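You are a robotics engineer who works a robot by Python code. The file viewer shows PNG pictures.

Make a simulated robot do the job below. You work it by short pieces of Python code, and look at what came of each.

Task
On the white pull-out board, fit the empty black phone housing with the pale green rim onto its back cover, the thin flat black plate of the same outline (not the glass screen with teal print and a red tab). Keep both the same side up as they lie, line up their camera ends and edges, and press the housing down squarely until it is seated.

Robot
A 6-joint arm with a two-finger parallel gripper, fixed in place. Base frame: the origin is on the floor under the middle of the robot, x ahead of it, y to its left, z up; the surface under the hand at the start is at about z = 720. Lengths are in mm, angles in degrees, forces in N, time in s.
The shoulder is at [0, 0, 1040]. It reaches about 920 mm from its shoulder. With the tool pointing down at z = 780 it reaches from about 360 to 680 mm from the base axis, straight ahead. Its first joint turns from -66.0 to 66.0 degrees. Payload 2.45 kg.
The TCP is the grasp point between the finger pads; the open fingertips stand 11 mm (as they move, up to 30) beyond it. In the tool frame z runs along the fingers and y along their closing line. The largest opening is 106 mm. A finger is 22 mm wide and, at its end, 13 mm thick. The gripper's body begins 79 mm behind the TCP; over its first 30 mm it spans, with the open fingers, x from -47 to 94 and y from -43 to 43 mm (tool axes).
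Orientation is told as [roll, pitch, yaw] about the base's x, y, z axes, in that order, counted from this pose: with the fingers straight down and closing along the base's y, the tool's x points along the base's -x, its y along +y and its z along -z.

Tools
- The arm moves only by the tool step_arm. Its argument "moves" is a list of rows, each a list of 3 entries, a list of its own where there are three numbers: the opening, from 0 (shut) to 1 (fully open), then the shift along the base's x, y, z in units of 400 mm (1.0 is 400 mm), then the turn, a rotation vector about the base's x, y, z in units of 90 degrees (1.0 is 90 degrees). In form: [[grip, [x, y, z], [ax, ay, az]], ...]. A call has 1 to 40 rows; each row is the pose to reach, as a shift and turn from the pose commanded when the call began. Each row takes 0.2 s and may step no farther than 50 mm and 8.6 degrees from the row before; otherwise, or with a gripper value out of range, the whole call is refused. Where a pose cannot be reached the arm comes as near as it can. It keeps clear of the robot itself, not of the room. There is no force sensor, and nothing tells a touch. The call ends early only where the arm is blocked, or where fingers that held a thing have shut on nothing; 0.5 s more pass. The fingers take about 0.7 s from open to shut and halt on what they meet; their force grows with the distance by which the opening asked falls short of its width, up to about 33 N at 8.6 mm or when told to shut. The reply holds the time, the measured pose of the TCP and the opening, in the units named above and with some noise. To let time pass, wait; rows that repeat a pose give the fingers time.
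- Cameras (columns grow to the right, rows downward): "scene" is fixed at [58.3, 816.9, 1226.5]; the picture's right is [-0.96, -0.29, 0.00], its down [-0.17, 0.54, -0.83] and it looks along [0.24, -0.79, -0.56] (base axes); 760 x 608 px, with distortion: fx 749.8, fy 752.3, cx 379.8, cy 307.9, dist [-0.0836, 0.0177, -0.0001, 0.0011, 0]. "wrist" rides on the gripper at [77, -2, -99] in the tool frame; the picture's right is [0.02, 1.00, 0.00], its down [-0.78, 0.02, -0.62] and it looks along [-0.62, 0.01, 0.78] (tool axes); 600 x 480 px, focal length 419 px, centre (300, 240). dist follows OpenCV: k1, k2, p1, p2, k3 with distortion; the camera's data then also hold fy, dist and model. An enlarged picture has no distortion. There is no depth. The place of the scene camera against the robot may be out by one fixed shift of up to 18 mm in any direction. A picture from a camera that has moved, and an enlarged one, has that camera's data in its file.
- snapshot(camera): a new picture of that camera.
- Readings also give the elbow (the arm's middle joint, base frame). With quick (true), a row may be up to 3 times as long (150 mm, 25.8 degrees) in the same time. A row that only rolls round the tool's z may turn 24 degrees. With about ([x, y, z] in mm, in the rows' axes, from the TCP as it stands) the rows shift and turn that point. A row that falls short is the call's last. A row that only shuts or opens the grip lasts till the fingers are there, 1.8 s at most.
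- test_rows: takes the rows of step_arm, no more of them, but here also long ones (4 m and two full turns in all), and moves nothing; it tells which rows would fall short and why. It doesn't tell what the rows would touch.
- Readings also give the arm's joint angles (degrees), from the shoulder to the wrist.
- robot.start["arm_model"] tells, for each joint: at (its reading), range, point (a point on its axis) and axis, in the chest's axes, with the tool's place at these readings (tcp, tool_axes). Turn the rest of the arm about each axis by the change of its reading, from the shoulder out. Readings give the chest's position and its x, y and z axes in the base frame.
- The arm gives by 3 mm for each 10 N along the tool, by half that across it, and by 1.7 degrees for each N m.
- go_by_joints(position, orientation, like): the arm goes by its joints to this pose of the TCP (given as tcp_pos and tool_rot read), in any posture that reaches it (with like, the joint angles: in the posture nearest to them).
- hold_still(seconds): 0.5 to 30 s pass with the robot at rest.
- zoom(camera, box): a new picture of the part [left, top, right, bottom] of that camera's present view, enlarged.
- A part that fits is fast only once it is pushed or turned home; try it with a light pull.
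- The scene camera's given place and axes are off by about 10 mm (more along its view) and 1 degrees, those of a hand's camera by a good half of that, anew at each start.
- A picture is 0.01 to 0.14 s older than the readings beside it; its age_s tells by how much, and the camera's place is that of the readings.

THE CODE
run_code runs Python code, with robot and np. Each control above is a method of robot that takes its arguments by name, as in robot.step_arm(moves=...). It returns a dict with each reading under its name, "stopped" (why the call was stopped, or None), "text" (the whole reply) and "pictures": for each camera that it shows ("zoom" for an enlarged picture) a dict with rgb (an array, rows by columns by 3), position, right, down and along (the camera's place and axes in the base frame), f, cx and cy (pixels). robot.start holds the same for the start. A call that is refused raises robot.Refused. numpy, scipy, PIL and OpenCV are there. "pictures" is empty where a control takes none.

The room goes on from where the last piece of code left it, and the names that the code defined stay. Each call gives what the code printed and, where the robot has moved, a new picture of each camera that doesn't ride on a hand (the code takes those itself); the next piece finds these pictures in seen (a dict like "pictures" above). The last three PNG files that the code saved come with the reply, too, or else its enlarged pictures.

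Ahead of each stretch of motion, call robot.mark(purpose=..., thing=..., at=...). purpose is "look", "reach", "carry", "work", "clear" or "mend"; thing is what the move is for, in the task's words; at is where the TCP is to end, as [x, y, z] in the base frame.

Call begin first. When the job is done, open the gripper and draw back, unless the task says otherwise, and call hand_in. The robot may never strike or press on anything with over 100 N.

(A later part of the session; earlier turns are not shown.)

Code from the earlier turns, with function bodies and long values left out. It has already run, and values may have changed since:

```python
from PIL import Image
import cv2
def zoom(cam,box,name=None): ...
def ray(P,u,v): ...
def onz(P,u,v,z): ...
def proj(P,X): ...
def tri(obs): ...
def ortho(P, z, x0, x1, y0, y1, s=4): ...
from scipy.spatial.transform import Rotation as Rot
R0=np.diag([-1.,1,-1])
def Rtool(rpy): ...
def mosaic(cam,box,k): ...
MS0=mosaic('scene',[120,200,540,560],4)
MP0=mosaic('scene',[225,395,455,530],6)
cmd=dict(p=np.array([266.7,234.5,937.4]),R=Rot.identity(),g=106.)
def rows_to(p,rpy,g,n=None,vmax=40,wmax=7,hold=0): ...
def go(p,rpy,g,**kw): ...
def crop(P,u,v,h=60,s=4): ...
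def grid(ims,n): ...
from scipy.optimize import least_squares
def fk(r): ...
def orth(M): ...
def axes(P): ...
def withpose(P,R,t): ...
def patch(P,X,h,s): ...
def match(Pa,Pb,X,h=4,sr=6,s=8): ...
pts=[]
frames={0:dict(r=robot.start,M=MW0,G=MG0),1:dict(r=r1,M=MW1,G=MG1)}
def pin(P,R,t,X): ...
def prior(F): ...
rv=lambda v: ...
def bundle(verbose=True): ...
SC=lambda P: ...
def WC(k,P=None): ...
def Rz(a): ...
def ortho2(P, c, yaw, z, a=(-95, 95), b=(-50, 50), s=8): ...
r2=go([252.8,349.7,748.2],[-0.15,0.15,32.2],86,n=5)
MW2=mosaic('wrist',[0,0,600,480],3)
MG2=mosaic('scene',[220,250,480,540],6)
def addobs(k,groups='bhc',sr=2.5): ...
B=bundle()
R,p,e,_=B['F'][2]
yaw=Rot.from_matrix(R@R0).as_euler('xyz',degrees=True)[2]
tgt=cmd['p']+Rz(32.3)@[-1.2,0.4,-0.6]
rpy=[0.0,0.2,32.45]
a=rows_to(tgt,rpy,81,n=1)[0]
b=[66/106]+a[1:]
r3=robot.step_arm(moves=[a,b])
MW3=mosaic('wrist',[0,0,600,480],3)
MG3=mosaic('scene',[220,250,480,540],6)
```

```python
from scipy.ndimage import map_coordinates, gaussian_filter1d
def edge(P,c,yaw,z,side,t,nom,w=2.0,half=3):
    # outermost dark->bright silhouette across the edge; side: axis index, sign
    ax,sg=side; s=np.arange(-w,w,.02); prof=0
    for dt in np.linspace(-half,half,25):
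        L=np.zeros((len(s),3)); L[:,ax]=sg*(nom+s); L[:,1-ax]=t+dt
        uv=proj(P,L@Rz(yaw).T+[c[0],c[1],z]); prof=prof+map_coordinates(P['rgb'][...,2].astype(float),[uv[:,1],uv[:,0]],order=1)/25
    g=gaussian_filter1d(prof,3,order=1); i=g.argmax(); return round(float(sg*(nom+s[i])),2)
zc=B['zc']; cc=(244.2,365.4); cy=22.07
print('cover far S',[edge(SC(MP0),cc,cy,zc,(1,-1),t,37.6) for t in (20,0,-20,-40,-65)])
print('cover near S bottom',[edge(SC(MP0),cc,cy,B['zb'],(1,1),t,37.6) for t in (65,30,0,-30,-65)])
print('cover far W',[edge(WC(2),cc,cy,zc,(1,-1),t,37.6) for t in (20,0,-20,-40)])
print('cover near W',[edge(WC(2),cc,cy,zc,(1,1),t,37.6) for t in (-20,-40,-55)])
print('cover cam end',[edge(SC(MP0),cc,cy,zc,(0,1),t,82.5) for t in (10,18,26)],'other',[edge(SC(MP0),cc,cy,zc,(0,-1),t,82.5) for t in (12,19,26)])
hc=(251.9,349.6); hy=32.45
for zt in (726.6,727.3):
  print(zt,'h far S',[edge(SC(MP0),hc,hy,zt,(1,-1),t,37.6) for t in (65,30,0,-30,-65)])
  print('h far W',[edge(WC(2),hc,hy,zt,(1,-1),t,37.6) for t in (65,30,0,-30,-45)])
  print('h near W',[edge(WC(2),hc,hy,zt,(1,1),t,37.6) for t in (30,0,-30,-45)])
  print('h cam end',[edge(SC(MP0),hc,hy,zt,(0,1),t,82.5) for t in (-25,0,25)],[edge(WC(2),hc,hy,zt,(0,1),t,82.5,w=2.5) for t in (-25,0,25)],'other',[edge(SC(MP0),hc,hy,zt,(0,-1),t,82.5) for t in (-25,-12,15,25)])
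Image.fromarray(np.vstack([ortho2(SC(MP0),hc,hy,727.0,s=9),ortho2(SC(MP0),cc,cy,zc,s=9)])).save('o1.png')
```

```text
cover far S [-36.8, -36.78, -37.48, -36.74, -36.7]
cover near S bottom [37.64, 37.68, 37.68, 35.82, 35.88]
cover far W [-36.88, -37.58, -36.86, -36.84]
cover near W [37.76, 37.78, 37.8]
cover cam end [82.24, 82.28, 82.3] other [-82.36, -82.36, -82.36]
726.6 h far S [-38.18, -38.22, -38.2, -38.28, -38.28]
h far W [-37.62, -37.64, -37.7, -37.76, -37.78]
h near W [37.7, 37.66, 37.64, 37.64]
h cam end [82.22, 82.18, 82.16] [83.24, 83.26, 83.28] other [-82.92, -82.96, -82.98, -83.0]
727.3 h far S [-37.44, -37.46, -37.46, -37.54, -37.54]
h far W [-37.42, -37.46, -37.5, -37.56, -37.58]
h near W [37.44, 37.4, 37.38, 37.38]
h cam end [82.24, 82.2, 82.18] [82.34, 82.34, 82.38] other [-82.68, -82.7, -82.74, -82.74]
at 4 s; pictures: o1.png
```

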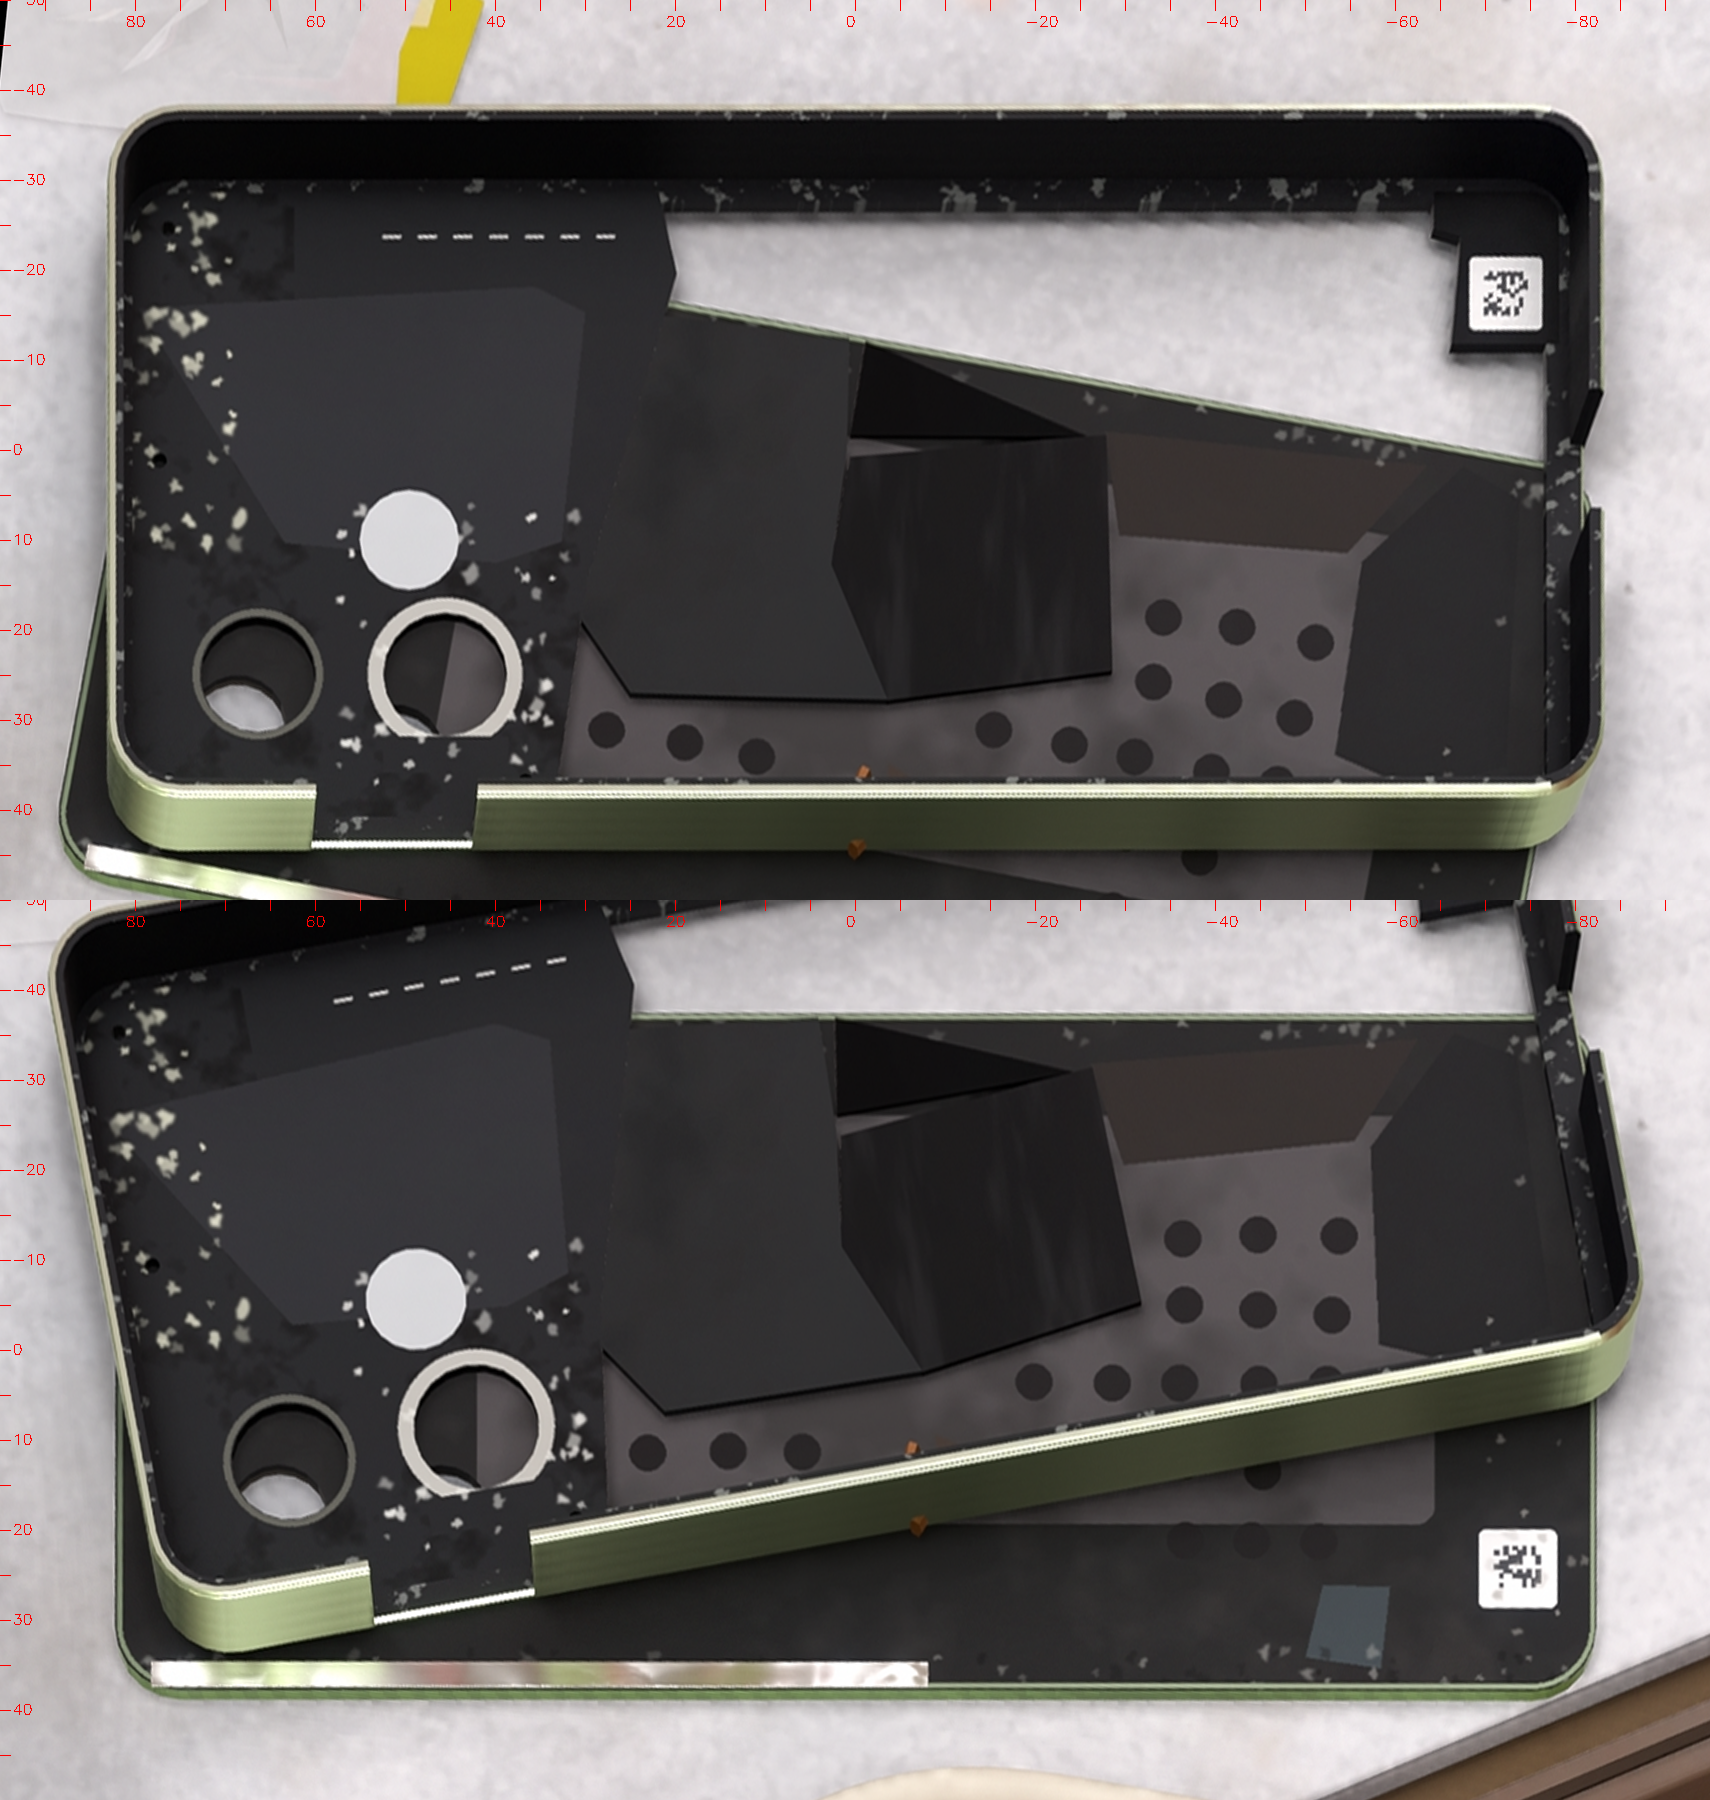

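```python
H0=(Rz(32.50),np.array([*hc,zc])+Rz(hy)@[-.25,-.06,0]); Cv0=(Rz(22.04),np.array([*cc,zc])+Rz(cy)@[-.04,.1,0]); Bd=(np.eye(3),np.zeros(3))
def local(P,T):
    R,t=T; return withpose(P,R.T@axes(P),R.T@(P['position']-t))
refS=SC(MP0); refW=WC(2); refW1=WC(1)
def refine(T,L,h,Pw):
    a,b=local(refS,T),local(Pw,T); X=np.array(L,float); m=match(a,b,X,h,2.0)
    if not m or m[1]<.8: return None
    return tri([(a,*proj(a,X)[0]),(b,*m[0])])[0]
Hp=[]
for L,h in[((49.5,3.5,1),7),((75,-19,1),4),((74,-30,1),3),((72,2,1),5),((49,-30,1),3),((29,-30,1),3),((36,4,1),4),((36,21,1),2.5),((56,25,1),3),((57,5,1),3)]:
    X=refine(H0,L,h,refW); print('H',L,X)
    if X is not None: Hp.append((X,h))
Hp.append((onz(local(refS,H0),1081,187,1.1),5))
Cp=[]
for L,h in[((23,11.3,0),2.8),((14,11.2,0),2.8),((5.8,11.3,0),2.8),((-36.4,-12.4,0),3),((-44.8,-12.8,0),3),((-53.7,-12.7,0),3),((-36.6,-5,0),3),((-44.8,-4.4,0),3),((-53,-4,0),3),((-20,3.5,0),3),((-28.6,3.7,0),3),((-36,3.7,0),2.6)]:
    X=refine(Cv0,L,h,refW); print('C',L,X); Cp.append((X if X is not None else np.array(L,float),h))
Cp.append((np.array([-73.7,24.3,0.05]),5)); Cp.append((np.array([-55.5,30,0.0]),5.5))
Bp=[(X,q['h']) for q,X in zip(pts,B['X']) if q['g']=='b']
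scr_t={k:cv2.getRectSubPix(MG2['rgb'],(41,41),uv) for k,uv in frames[2]['screws'].items()}
def eul(R): return Rot.from_matrix(R).as_euler('xyz',degrees=True)
def track(r,M,G,Hg,Cg,verbose=True,cfix=False):
    Tp=prior(dict(r=r,M=M)); T=Tp; H=Hg; C=Cg; PS=SC(G); s=B['scr']
    for it,sr in enumerate((3.0,1.2,0.8)):
        PW=withpose(M,T[0]@B['Rm'],T[1]+T[0]@B['tm']); obs=[]
        for nm,Tn,Tr,L in(('H',H,H0,Hp),('C',C,Cv0,Cp),('B',Bd,Bd,Bp)):
            for X,h in L:
                for cam,Pn,Prs in(('S',PS,[refS]),('W',PW,[refW,SC(MS0)] if nm=='B' else [refW,refS])):
                    if nm=='B' and cam=='S': continue
                    for Pr in Prs:
                        m=match(local(Pr,Tr),local(Pn,Tn),X,h,sr if sr==3 else 1.0)
                        if m and m[1]>.88: obs.append((nm,cam,X,m[0])); break
        for (sx,j),t in scr_t.items():
            X=np.array([sx*s[0],s[1],s[2+j]]); uv=proj(PS,T[1]+T[0]@X)[0]
            if not(50<uv[1]<G['rgb'].shape[0]-50): continue
            b=cv2.resize(cv2.getRectSubPix(G['rgb'],(81,81),tuple(uv)),None,fx=4,fy=4); c=cv2.matchTemplate(b,cv2.resize(t,None,fx=4,fy=4),cv2.TM_CCOEFF_NORMED); i,jj=np.unravel_index(c.argmax(),c.shape)
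            if c.max()>.8: obs.append(('T','S',X,uv+np.array([jj,i])/4-20))
        def un(x): return [(rv(x[6*i:6*i+3])@A[0],A[1]+x[6*i+3:6*i+6]) for i,A in enumerate((Tp,Hg,Cg))]
        def res(x):
            T,H,C=un(x); D=dict(T=T,H=H,C=C,B=Bd); o=[x[:3]/.15,x[3:6]/.8,x[6:9]/5,x[9:12]/10,x[12:15]/(np.array([.02,.02,5]) if cfix else 3),x[15:18]/(np.array([10,10,.02]) if cfix else 10)]
            for nm,cam,X,uv in obs:
                Xw=D[nm][0]@X+D[nm][1]
                o.append(((pin(G,B['Rs'],B['ts'],Xw) if cam=='S' else pin(M,T[0]@B['Rm'],T[1]+T[0]@B['tm'],Xw))[0]-uv)/.6)
            return np.concatenate(o)
        sol=least_squares(res,np.zeros(18),loss='cauchy' if it else 'soft_l1',f_scale=2) if not it else least_squares(res,sol.x,loss='cauchy',f_scale=2)
        T,H,C=un(sol.x)
    from collections import Counter
    if verbose:
        print(dict(Counter(o[0]+o[1] for o in obs)),'median res',np.median(abs(sol.fun[18:])).round(2),'max',abs(sol.fun[18:]).max().round(1))
        print('tool',T[1],eul(T[0]@R0),' cmd',cmd['p'],cmd['R'].as_euler('xyz',degrees=True)); print('housing',H[1],eul(H[0])); print('cover',C[1],eul(C[0]))
        print('housing in cover',C[0].T@(H[1]-C[1]),eul(C[0].T@H[0])); print('housing in hand',R0@T[0].T@(H[1]-T[1]),eul(R0@T[0].T@H[0]))
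    return T,H,C
T3,H3,C3=track(r3,MW3,MG3,H0,Cv0)
```

```text
H (49.5, 3.5, 1) [49.52  3.48  1.03]
H (75, -19, 1) [ 75.01 -19.05   0.98]
H (74, -30, 1) [ 74.01 -30.04   0.98]
H (72, 2, 1) [72.01  1.95  0.98]
H (49, -30, 1) [ 49.01 -30.06   0.97]
H (29, -30, 1) [ 29.01 -30.06   0.98]
H (36, 4, 1) [36.02  3.93  0.97]
H (36, 21, 1) [36.01 20.93  0.96]
H (56, 25, 1) [56.02 24.96  0.99]
H (57, 5, 1) [57.02  4.97  1.02]
C (23, 11.3, 0) [23.03 11.27 -0.01]
C (14, 11.2, 0) [14.05 11.17  0.01]
C (5.8, 11.3, 0) None
C (-36.4, -12.4, 0) [-36.38 -12.46  -0.05]
C (-44.8, -12.8, 0) [-44.78 -12.85  -0.04]
C (-53.7, -12.7, 0) None
C (-36.6, -5, 0) [-36.59  -5.04  -0.04]
C (-44.8, -4.4, 0) [-44.79  -4.41  -0.01]
C (-53, -4, 0) None
C (-20, 3.5, 0) [-19.98   3.5    0.01]
C (-28.6, 3.7, 0) [-28.59   3.73   0.04]
C (-36, 3.7, 0) None
{'HS': 11, 'HW': 10, 'CS': 12, 'CW': 12, 'BW': 5, 'TS': 4} median res 0.09 max 1.0
tool [252.22 349.59 746.55] [ 0.16 -0.04 32.47]  cmd [251.57 349.4  747.6 ] [ 0.    0.2  32.45]
housing [250.8  348.8  719.98] [-0.08 -0.01 32.62]
cover [244.11 365.5  719.95] [-0.06 -0.02 22.02]
housing in cover [ -0.06 -17.99   0.01] [-0.02  0.   10.6 ]
housing in hand [ -1.64   0.03 -26.57] [-0.24  0.04  0.16]
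at 4 s; pictures: none, as the robot has not moved
```

```python
def look(r,Hg=None,Cg=None,Tprev=None,Hprev=None,save=True,**kw):
    M=mosaic('wrist',[0,0,600,480],3); G=mosaic('scene',[220,250,480,540],6)
    if Hg is None:
        T=prior(dict(r=r,M=M)); D=T[0]@Tprev[0].T; Hg=(D@Hprev[0],T[1]+D@(Hprev[1]-Tprev[1]))
    if save: Image.fromarray(M['rgb']).save('mw.png'); Image.fromarray(G['rgb'][850:]).save('mg.png')
    return (M,G)+track(r,M,G,Hg,Cg,**kw)
robot.mark(purpose="carry",thing="black phone housing with the pale green rim",at=[245.6,366.1,750])
dp=np.array([245.0,365.9,751.9])-cmd['p']; dyaw=-10.6
rows=[[66/106,[dp[0]*s/400,dp[1]*s/400,z/400],[0,0,dyaw*s/90]] for s,z in((0,3),(0.03,9),(.25,13),(.6,13.5),(.88,11),(1,7),(1,dp[2]))]
r4=robot.step_arm(moves=rows); cmd.update(p=cmd['p']+dp,R=Rot.from_euler('z',dyaw,degrees=True)*cmd['R']); print(r4['stopped'],r4['text'])
MW4,MG4,T4,H4,C4=look(r4,None,C3,T3,H3)
```

```text
None time: 6.1
tcp_pos: [246.3, 366.5, 750.5]
tool_rot: [0.0, 0.1, 22.0]
opening: 76.5
joint angles: [-56.1, 49.0, 0.0, 158.3, 0.0, 90.1, 34.2]
elbow: [131.6, 192.7, 1245.6]
joints allow a turn about the tool's z of: [130.0, -200.0]
chest position: [-1.8, 1.0, 1040.7]
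chest axes: [[1.0, 0.0, 0.0], [0.0, 1.0, 0.0], [0.0, 0.0, 1.0]]
{'HS': 11, 'HW': 10, 'CS': 6, 'CW': 4, 'BW': 4, 'TS': 4} median res 0.09 max 1.3
tool [246.03 366.62 750.81] [ 0.01  0.15 21.87]  cmd [245.  365.9 751.9] [ 0.    0.2  21.85]
housing [244.46 366.02 724.19] [-0.22  0.17 22.04]
cover [244.13 365.49 719.98] [ 0.02 -0.01 21.99]
housing in cover [0.51 0.37 4.21] [-0.23  0.17  0.04]
housing in hand [ -1.61   0.02 -26.63] [-0.23  0.02  0.17]
at 6 s; pictures: scene, mw.png, mg.png
```

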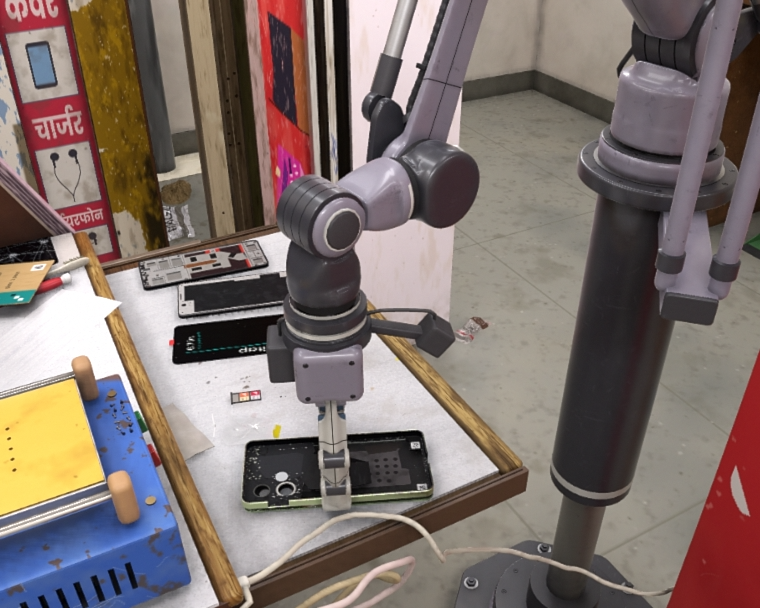

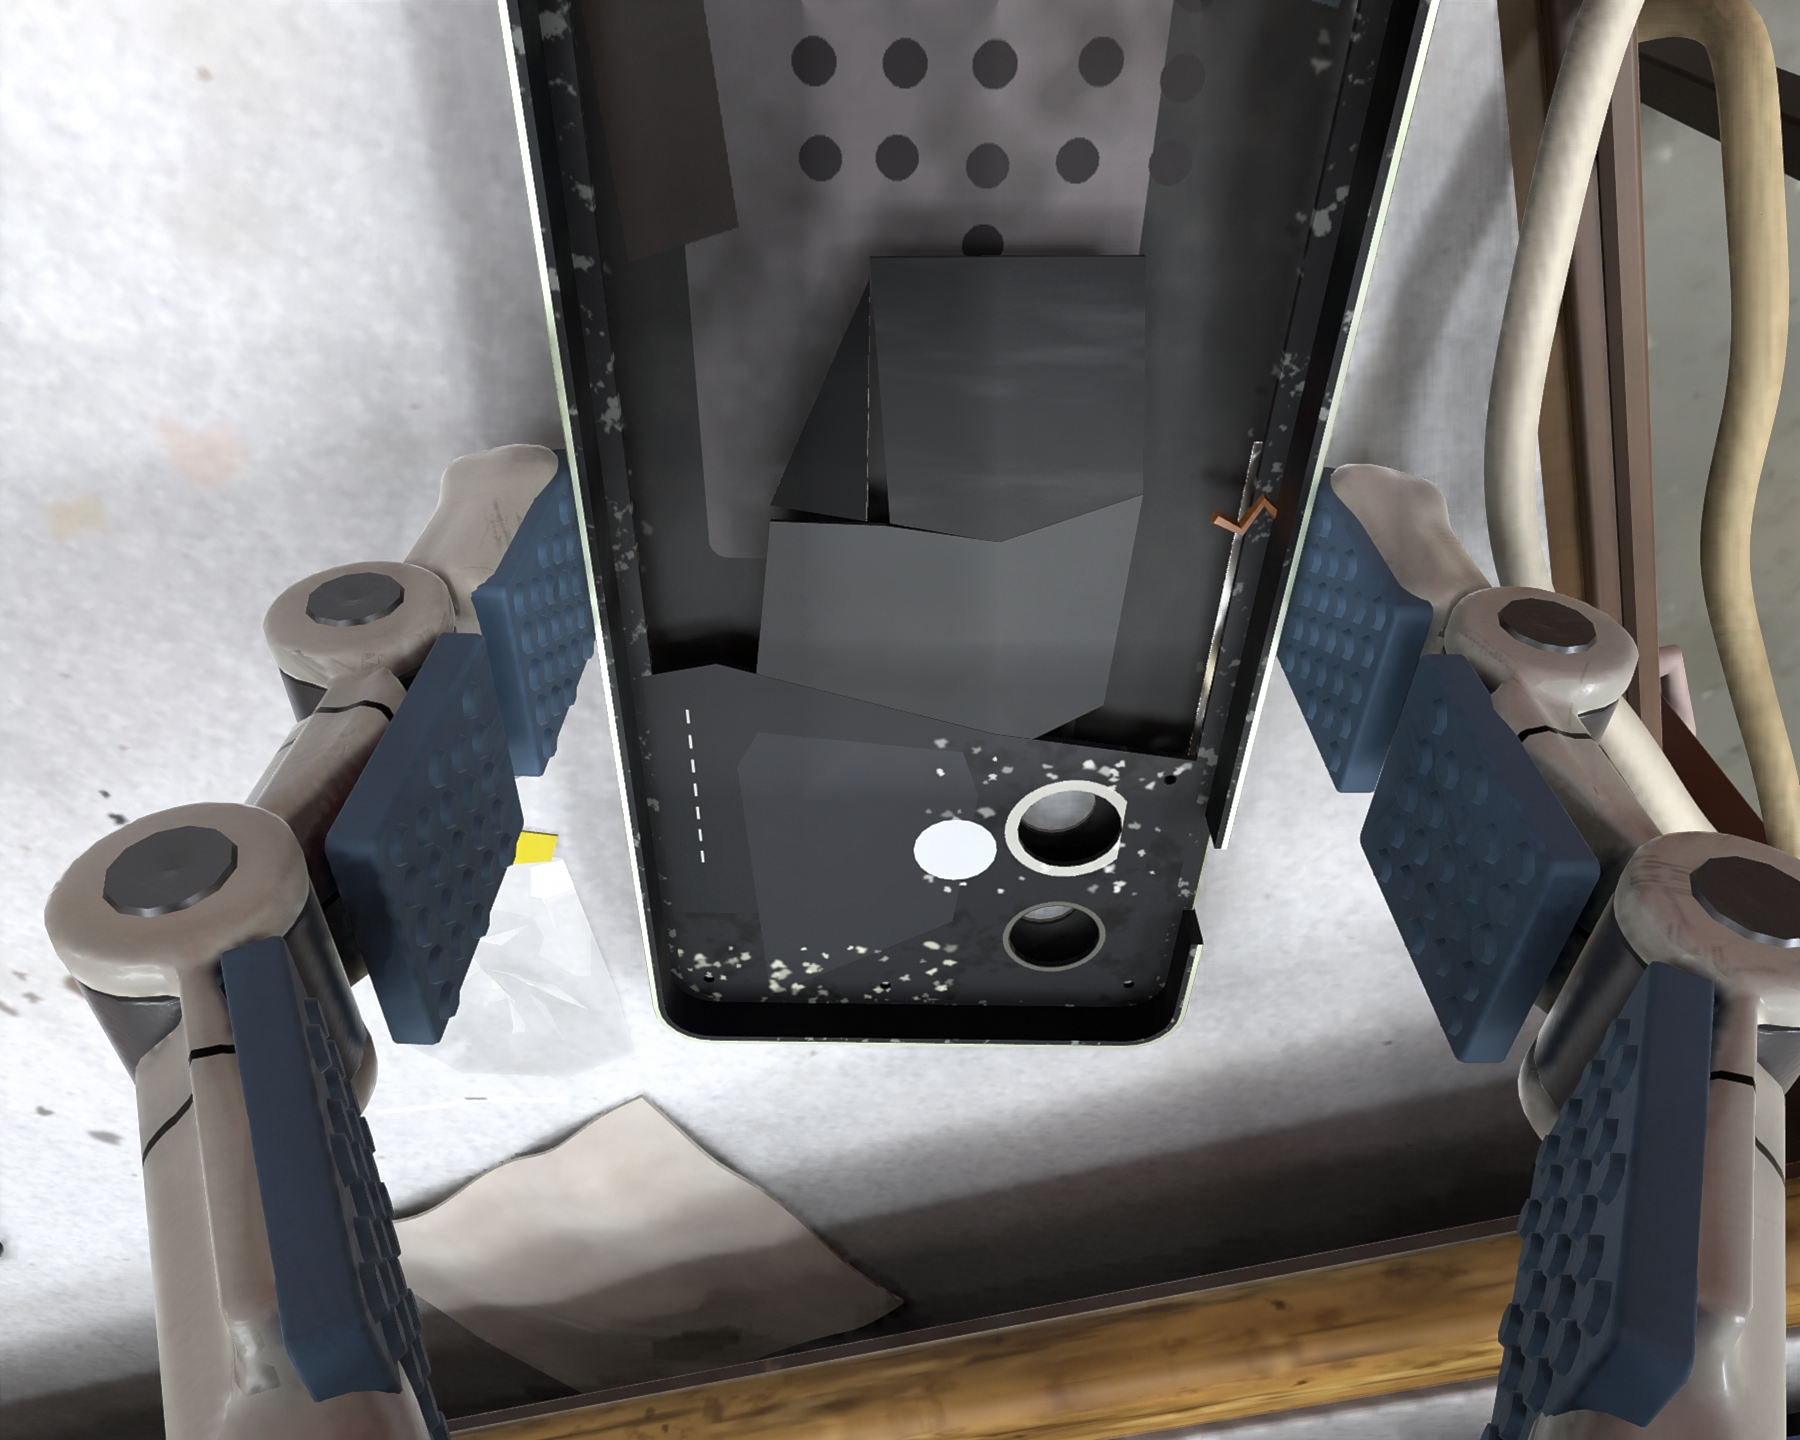

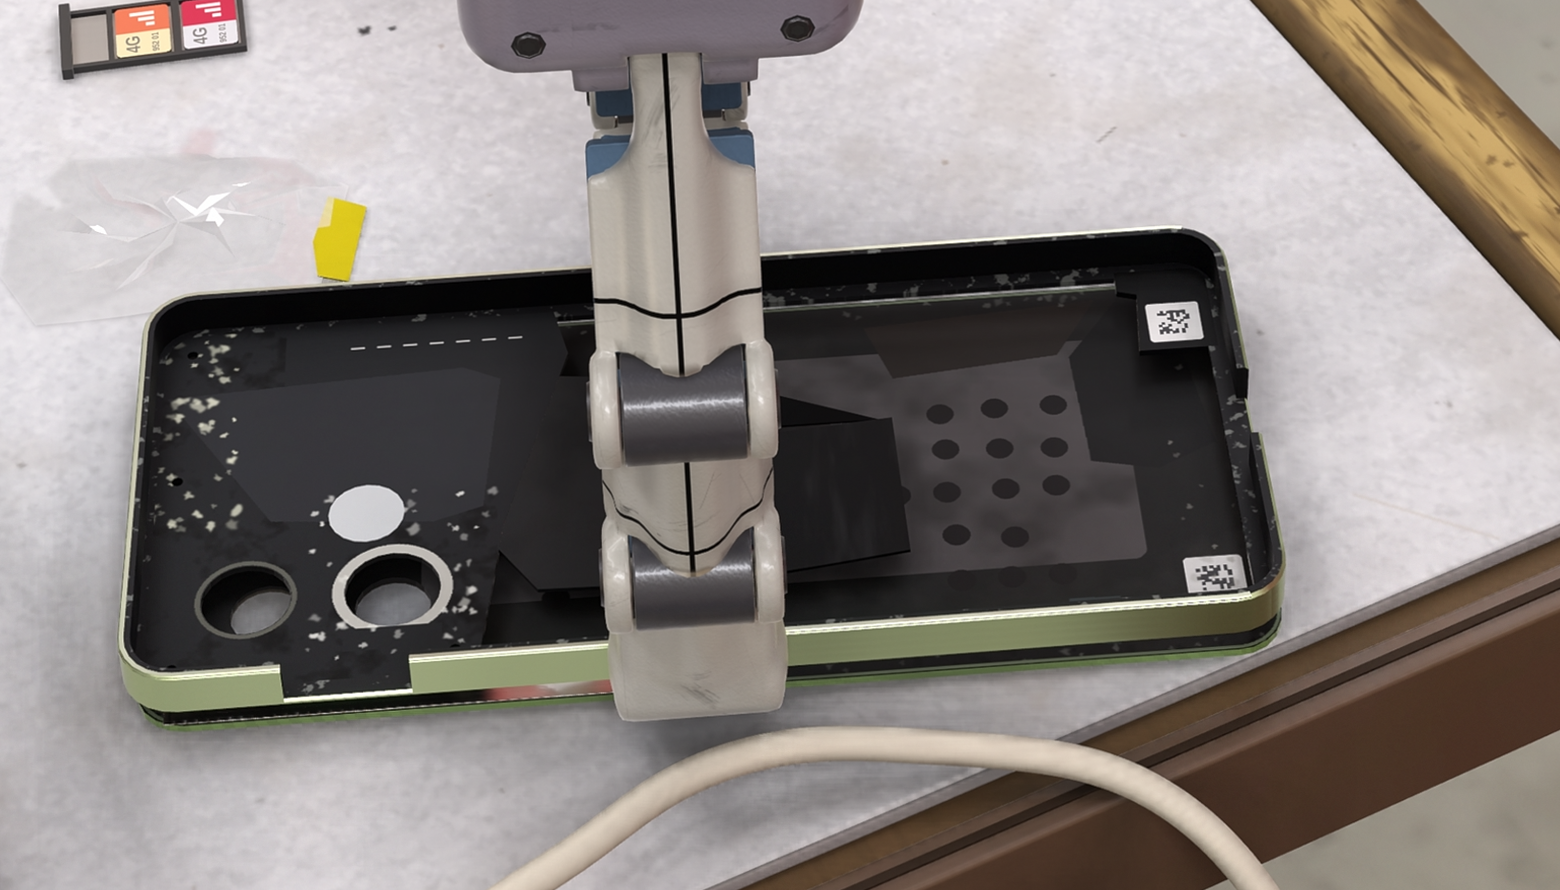

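```python
def rel(dl,rl,g,fr=(.4,.8,1),yaw=22.0):
    dp=Rz(yaw)@np.array(dl,float); dr=Rz(yaw)@np.array(rl,float)
    r=robot.step_arm(moves=[[g/106,list(dp*s/400),list(dr*s/90)] for s in fr])
    cmd.update(p=cmd['p']+dp*fr[-1],R=Rot.from_rotvec(dr*fr[-1],degrees=True)*cmd['R'],g=g); print(r['stopped'],r['text']); return r
robot.mark(purpose="carry",thing="black phone housing with the pale green rim",at=[245.6,366.0,746.6])
r5=rel([-0.59,-0.48,-4.2],[0.2,-0.15,-0.03],66)
MW5,MG5,T5,H5,C5=look(r5,None,C4,T4,H4)
```

```text
None time: 6.8
tcp_pos: [245.3, 365.4, 746.8]
tool_rot: [0.0, 0.0, 22.0]
opening: 76.5
joint angles: [-56.0, 49.6, 0.0, 159.1, 0.0, 90.0, 34.2]
elbow: [132.0, 195.3, 1241.5]
joints allow a turn about the tool's z of: [130.0, -200.0]
chest position: [-1.8, 1.0, 1040.7]
chest axes: [[1.0, 0.0, 0.0], [0.0, 1.0, 0.0], [0.0, 0.0, 1.0]]
{'HS': 11, 'HW': 10, 'CS': 7, 'CW': 4, 'BW': 4, 'TS': 4} median res 0.09 max 1.8
tool [245.61 365.21 746.87] [ 0.05  0.08 21.86]  cmd [244.63 365.23 747.7 ] [ 0.2   0.05 21.82]
housing [244.03 364.63 720.29] [-0.18  0.1  22.03]
cover [244.11 365.52 720.01] [-0.   -0.06 22.01]
housing in cover [-0.42 -0.79  0.28] [-0.18  0.16  0.02]
housing in hand [ -1.65   0.02 -26.58] [-0.23  0.03  0.16]
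at 7 s; pictures: scene, mw.png, mg.png
```

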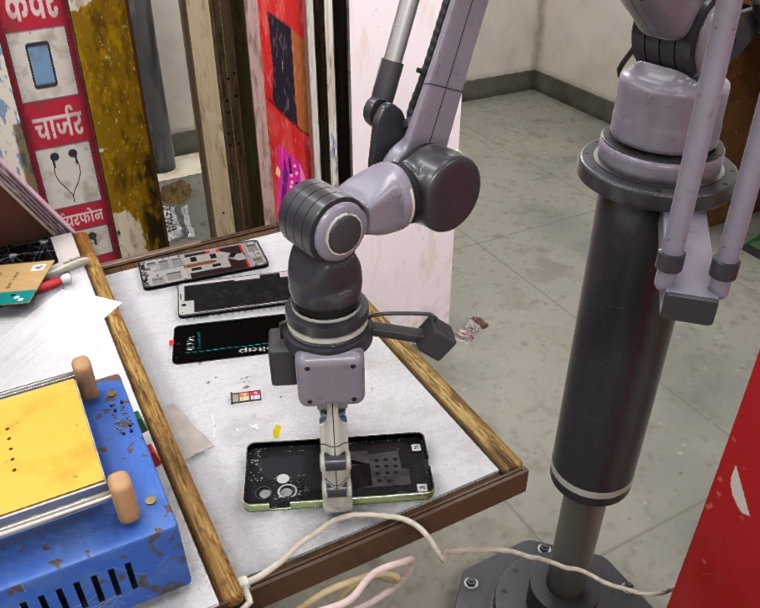

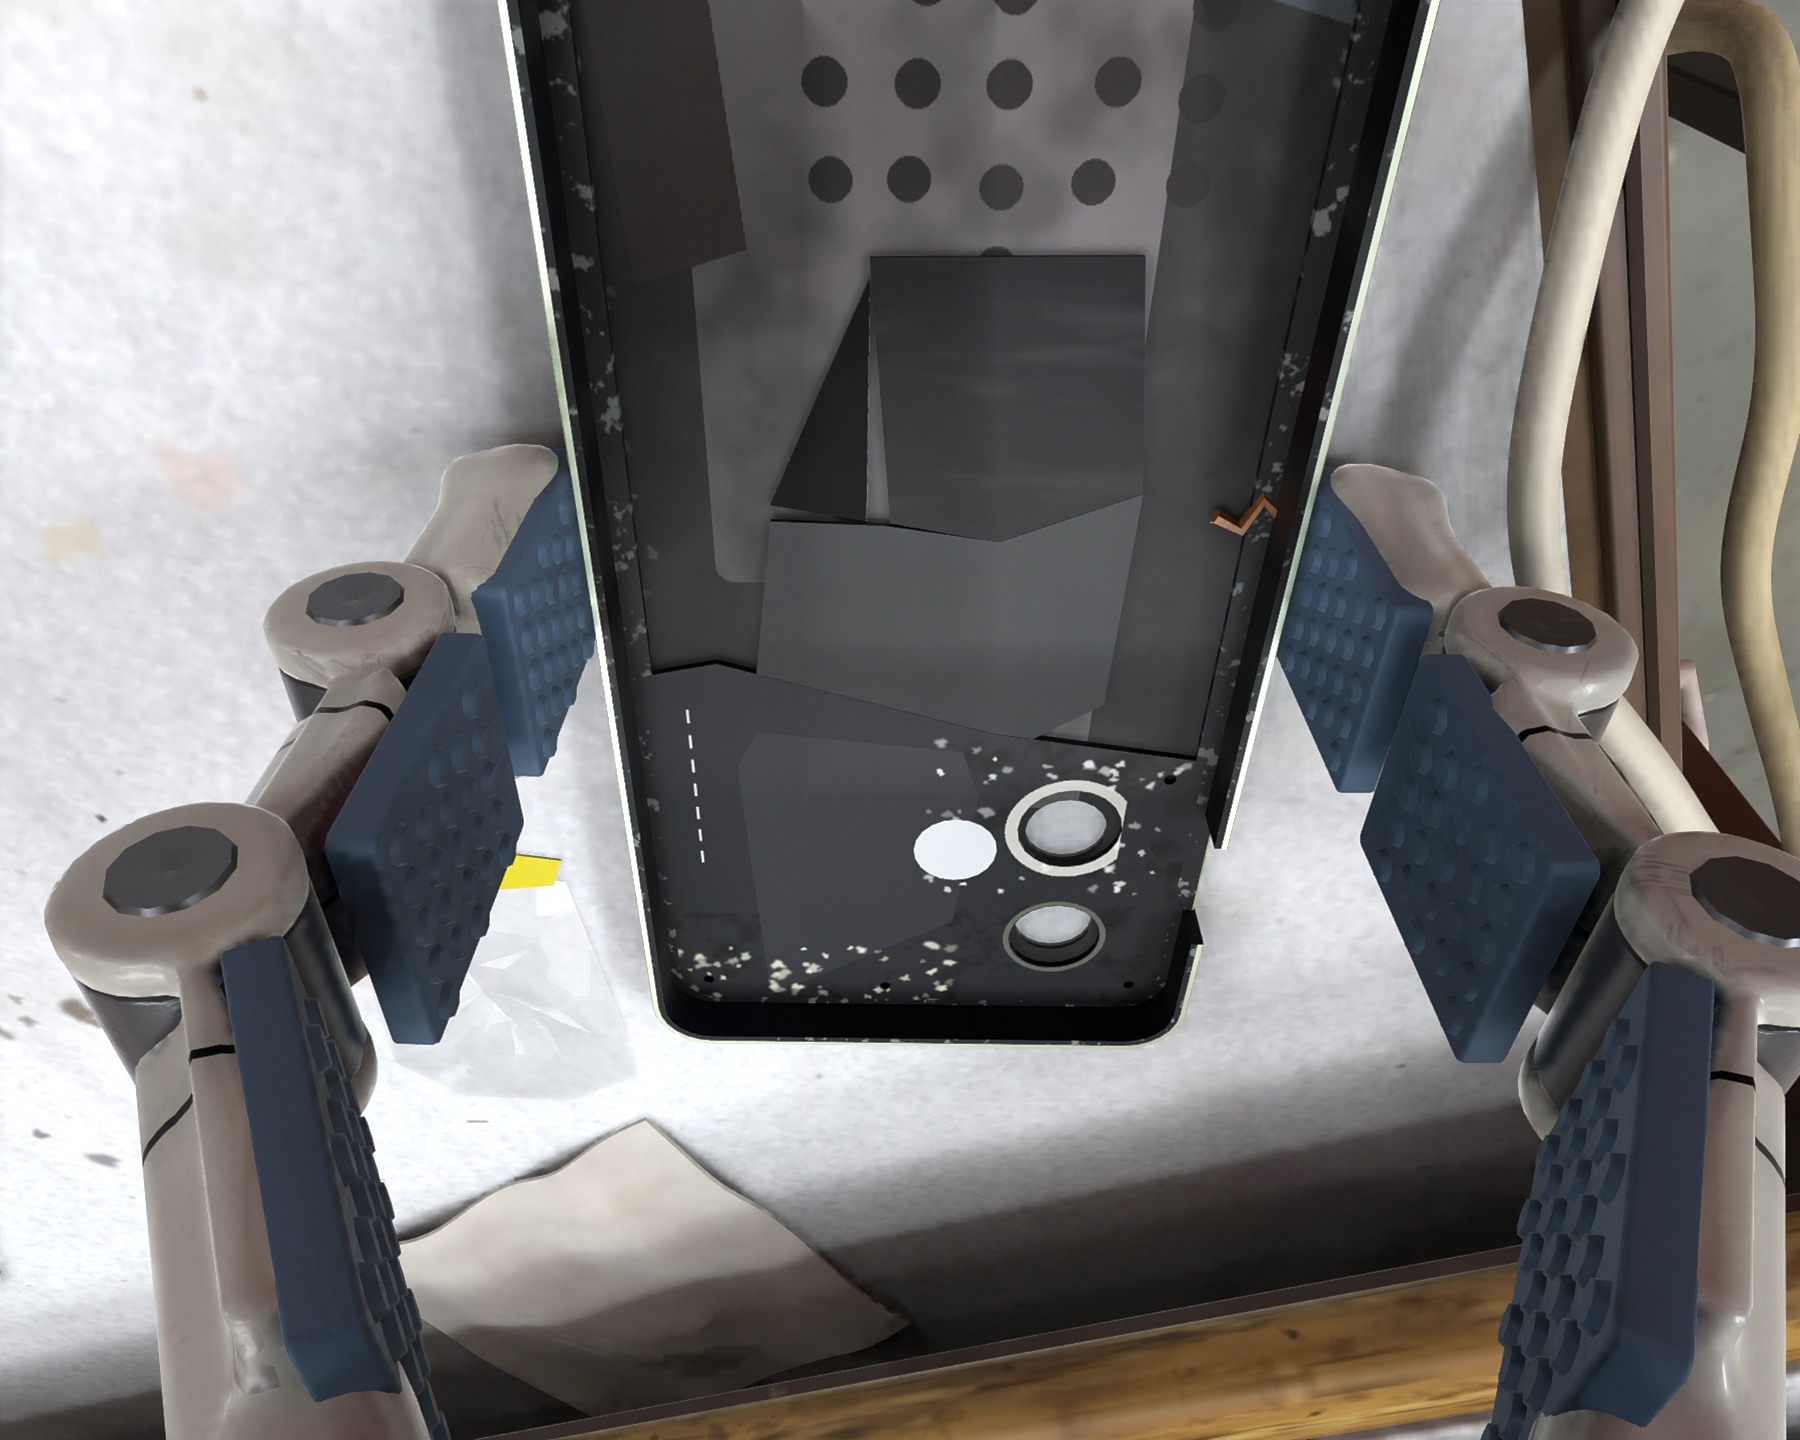

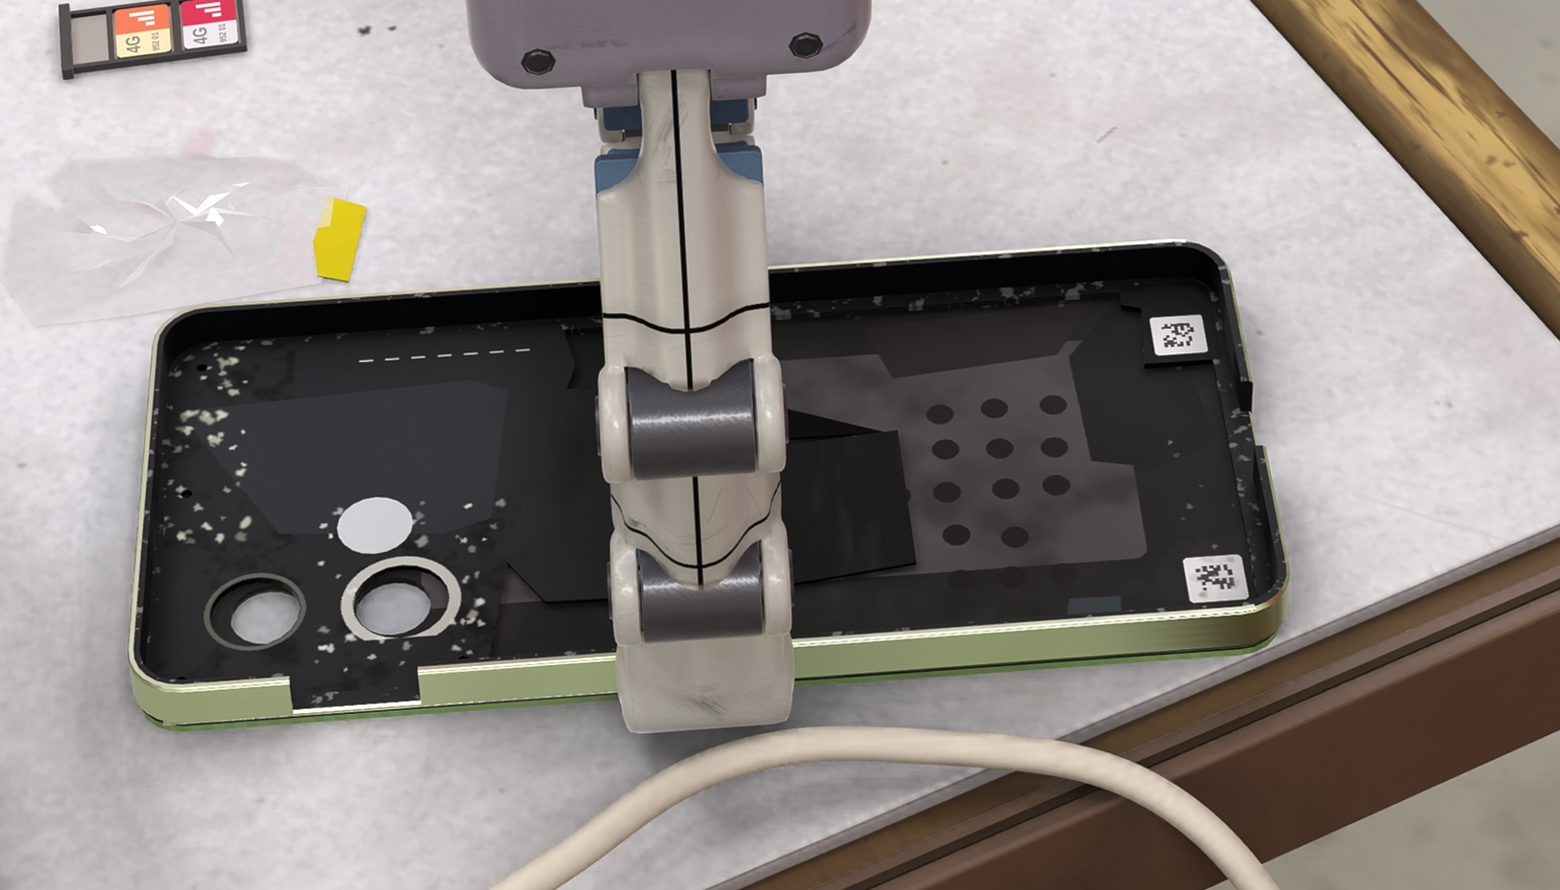

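```python
robot.mark(purpose="carry",thing="black phone housing with the pale green rim",at=[245.7,366.1,746.6])
r6=rel([0.36,0.65,-0.1],[0,0,0],66,fr=(.7,1))
MW6,MG6,T6,H6,C6=look(r6,None,C5,T5,H5,save=False)
Image.fromarray(MG6['rgb'][850:]).save('mg.png')
```

```text
None time: 7.5
tcp_pos: [246.0, 366.3, 747.3]
tool_rot: [0.0, 0.1, 22.0]
opening: 76.5
joint angles: [-56.2, 49.6, 0.0, 159.0, 0.0, 90.1, 34.3]
elbow: [134.4, 194.1, 1242.6]
joints allow a turn about the tool's z of: [130.0, -200.0]
chest position: [-1.8, 1.0, 1040.7]
chest axes: [[1.0, 0.0, 0.0], [0.0, 1.0, 0.0], [0.0, 0.0, 1.0]]
{'HS': 11, 'HW': 10, 'CS': 7, 'CW': 4, 'BW': 4, 'TS': 4} median res 0.11 max 1.2
tool [245.28 366.41 746.95] [ 0.04  0.07 21.85]  cmd [244.72 365.97 747.6 ] [ 0.2   0.05 21.82]
housing [243.73 365.83 720.36] [-0.18  0.09 22.02]
cover [244.03 365.79 720.18] [-0.14 -0.05 21.99]
housing in cover [-0.26  0.15  0.18] [-0.04  0.14  0.03]
housing in hand [ -1.62   0.01 -26.6 ] [-0.23  0.02  0.17]
at 8 s; pictures: scene, mg.png
```

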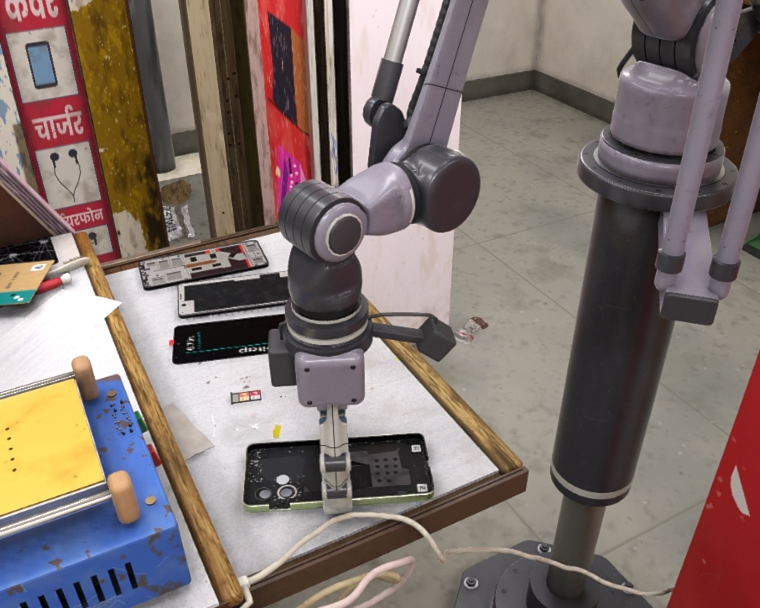

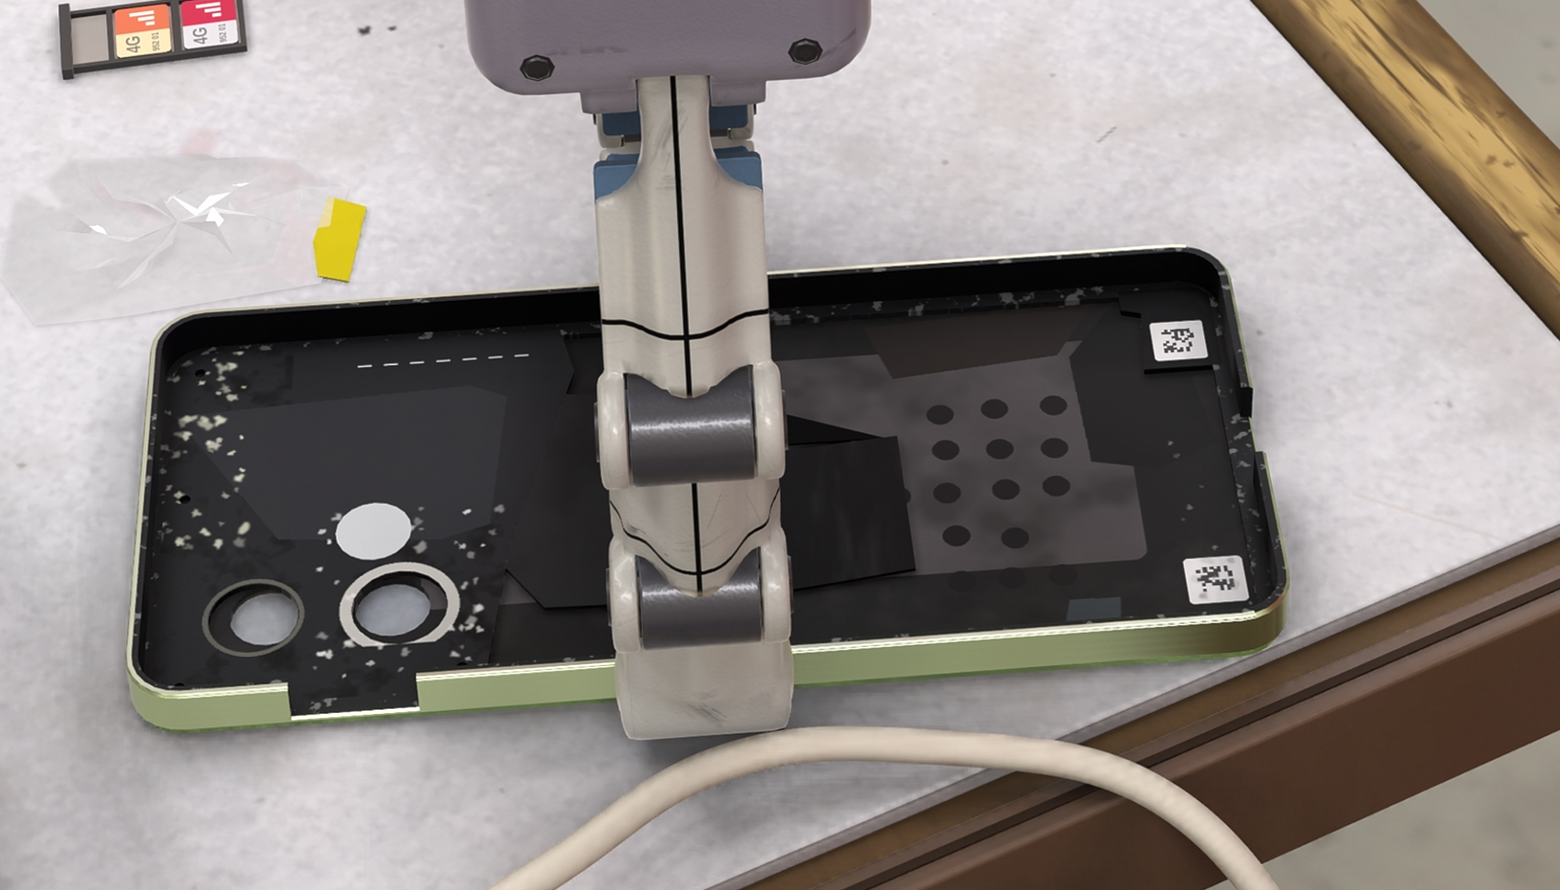

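```python
robot.mark(purpose="work",thing="black phone housing, pressed onto its back cover",at=[245.5,366.3,746])
r7=rel([0.15,-0.05,-9],[0,0,0],66,fr=(.12,.35,.6,.85,1))
MW7,MG7,T7,H7,C7=look(r7,H6,C6)
```

```text
None time: 8.7
tcp_pos: [245.5, 364.6, 747.2]
tool_rot: [0.1, -0.1, 22.0]
opening: 76.5
joint angles: [-56.1, 49.9, 0.0, 159.4, 0.1, 89.9, 34.1]
elbow: [134.6, 200.0, 1241.4]
joints allow a turn about the tool's z of: [130.0, -200.0]
chest position: [-1.9, 0.8, 1040.7]
chest axes: [[1.0, 0.0, 0.0001], [0.0, 1.0, 0.0002], [-0.0001, -0.0002, 1.0]]
{'HS': 11, 'HW': 10, 'CS': 7, 'CW': 4, 'BW': 4, 'TS': 4} median res 0.1 max 1.1
tool [245.35 365.76 745.32] [ 0.2  -0.03 21.96]  cmd [244.88 365.98 738.6 ] [ 0.2   0.05 21.82]
housing [243.82 365.28 719.71] [ 0.08  0.05 22.07]
cover [244.02 365.31 719.65] [ 0.05 -0.03 22.05]
housing in cover [-0.2   0.04  0.06] [0.04 0.07 0.02]
housing in hand [ -1.61   0.04 -25.61] [-0.12  0.08  0.11]
at 9 s; pictures: scene, mw.png, mg.png
```

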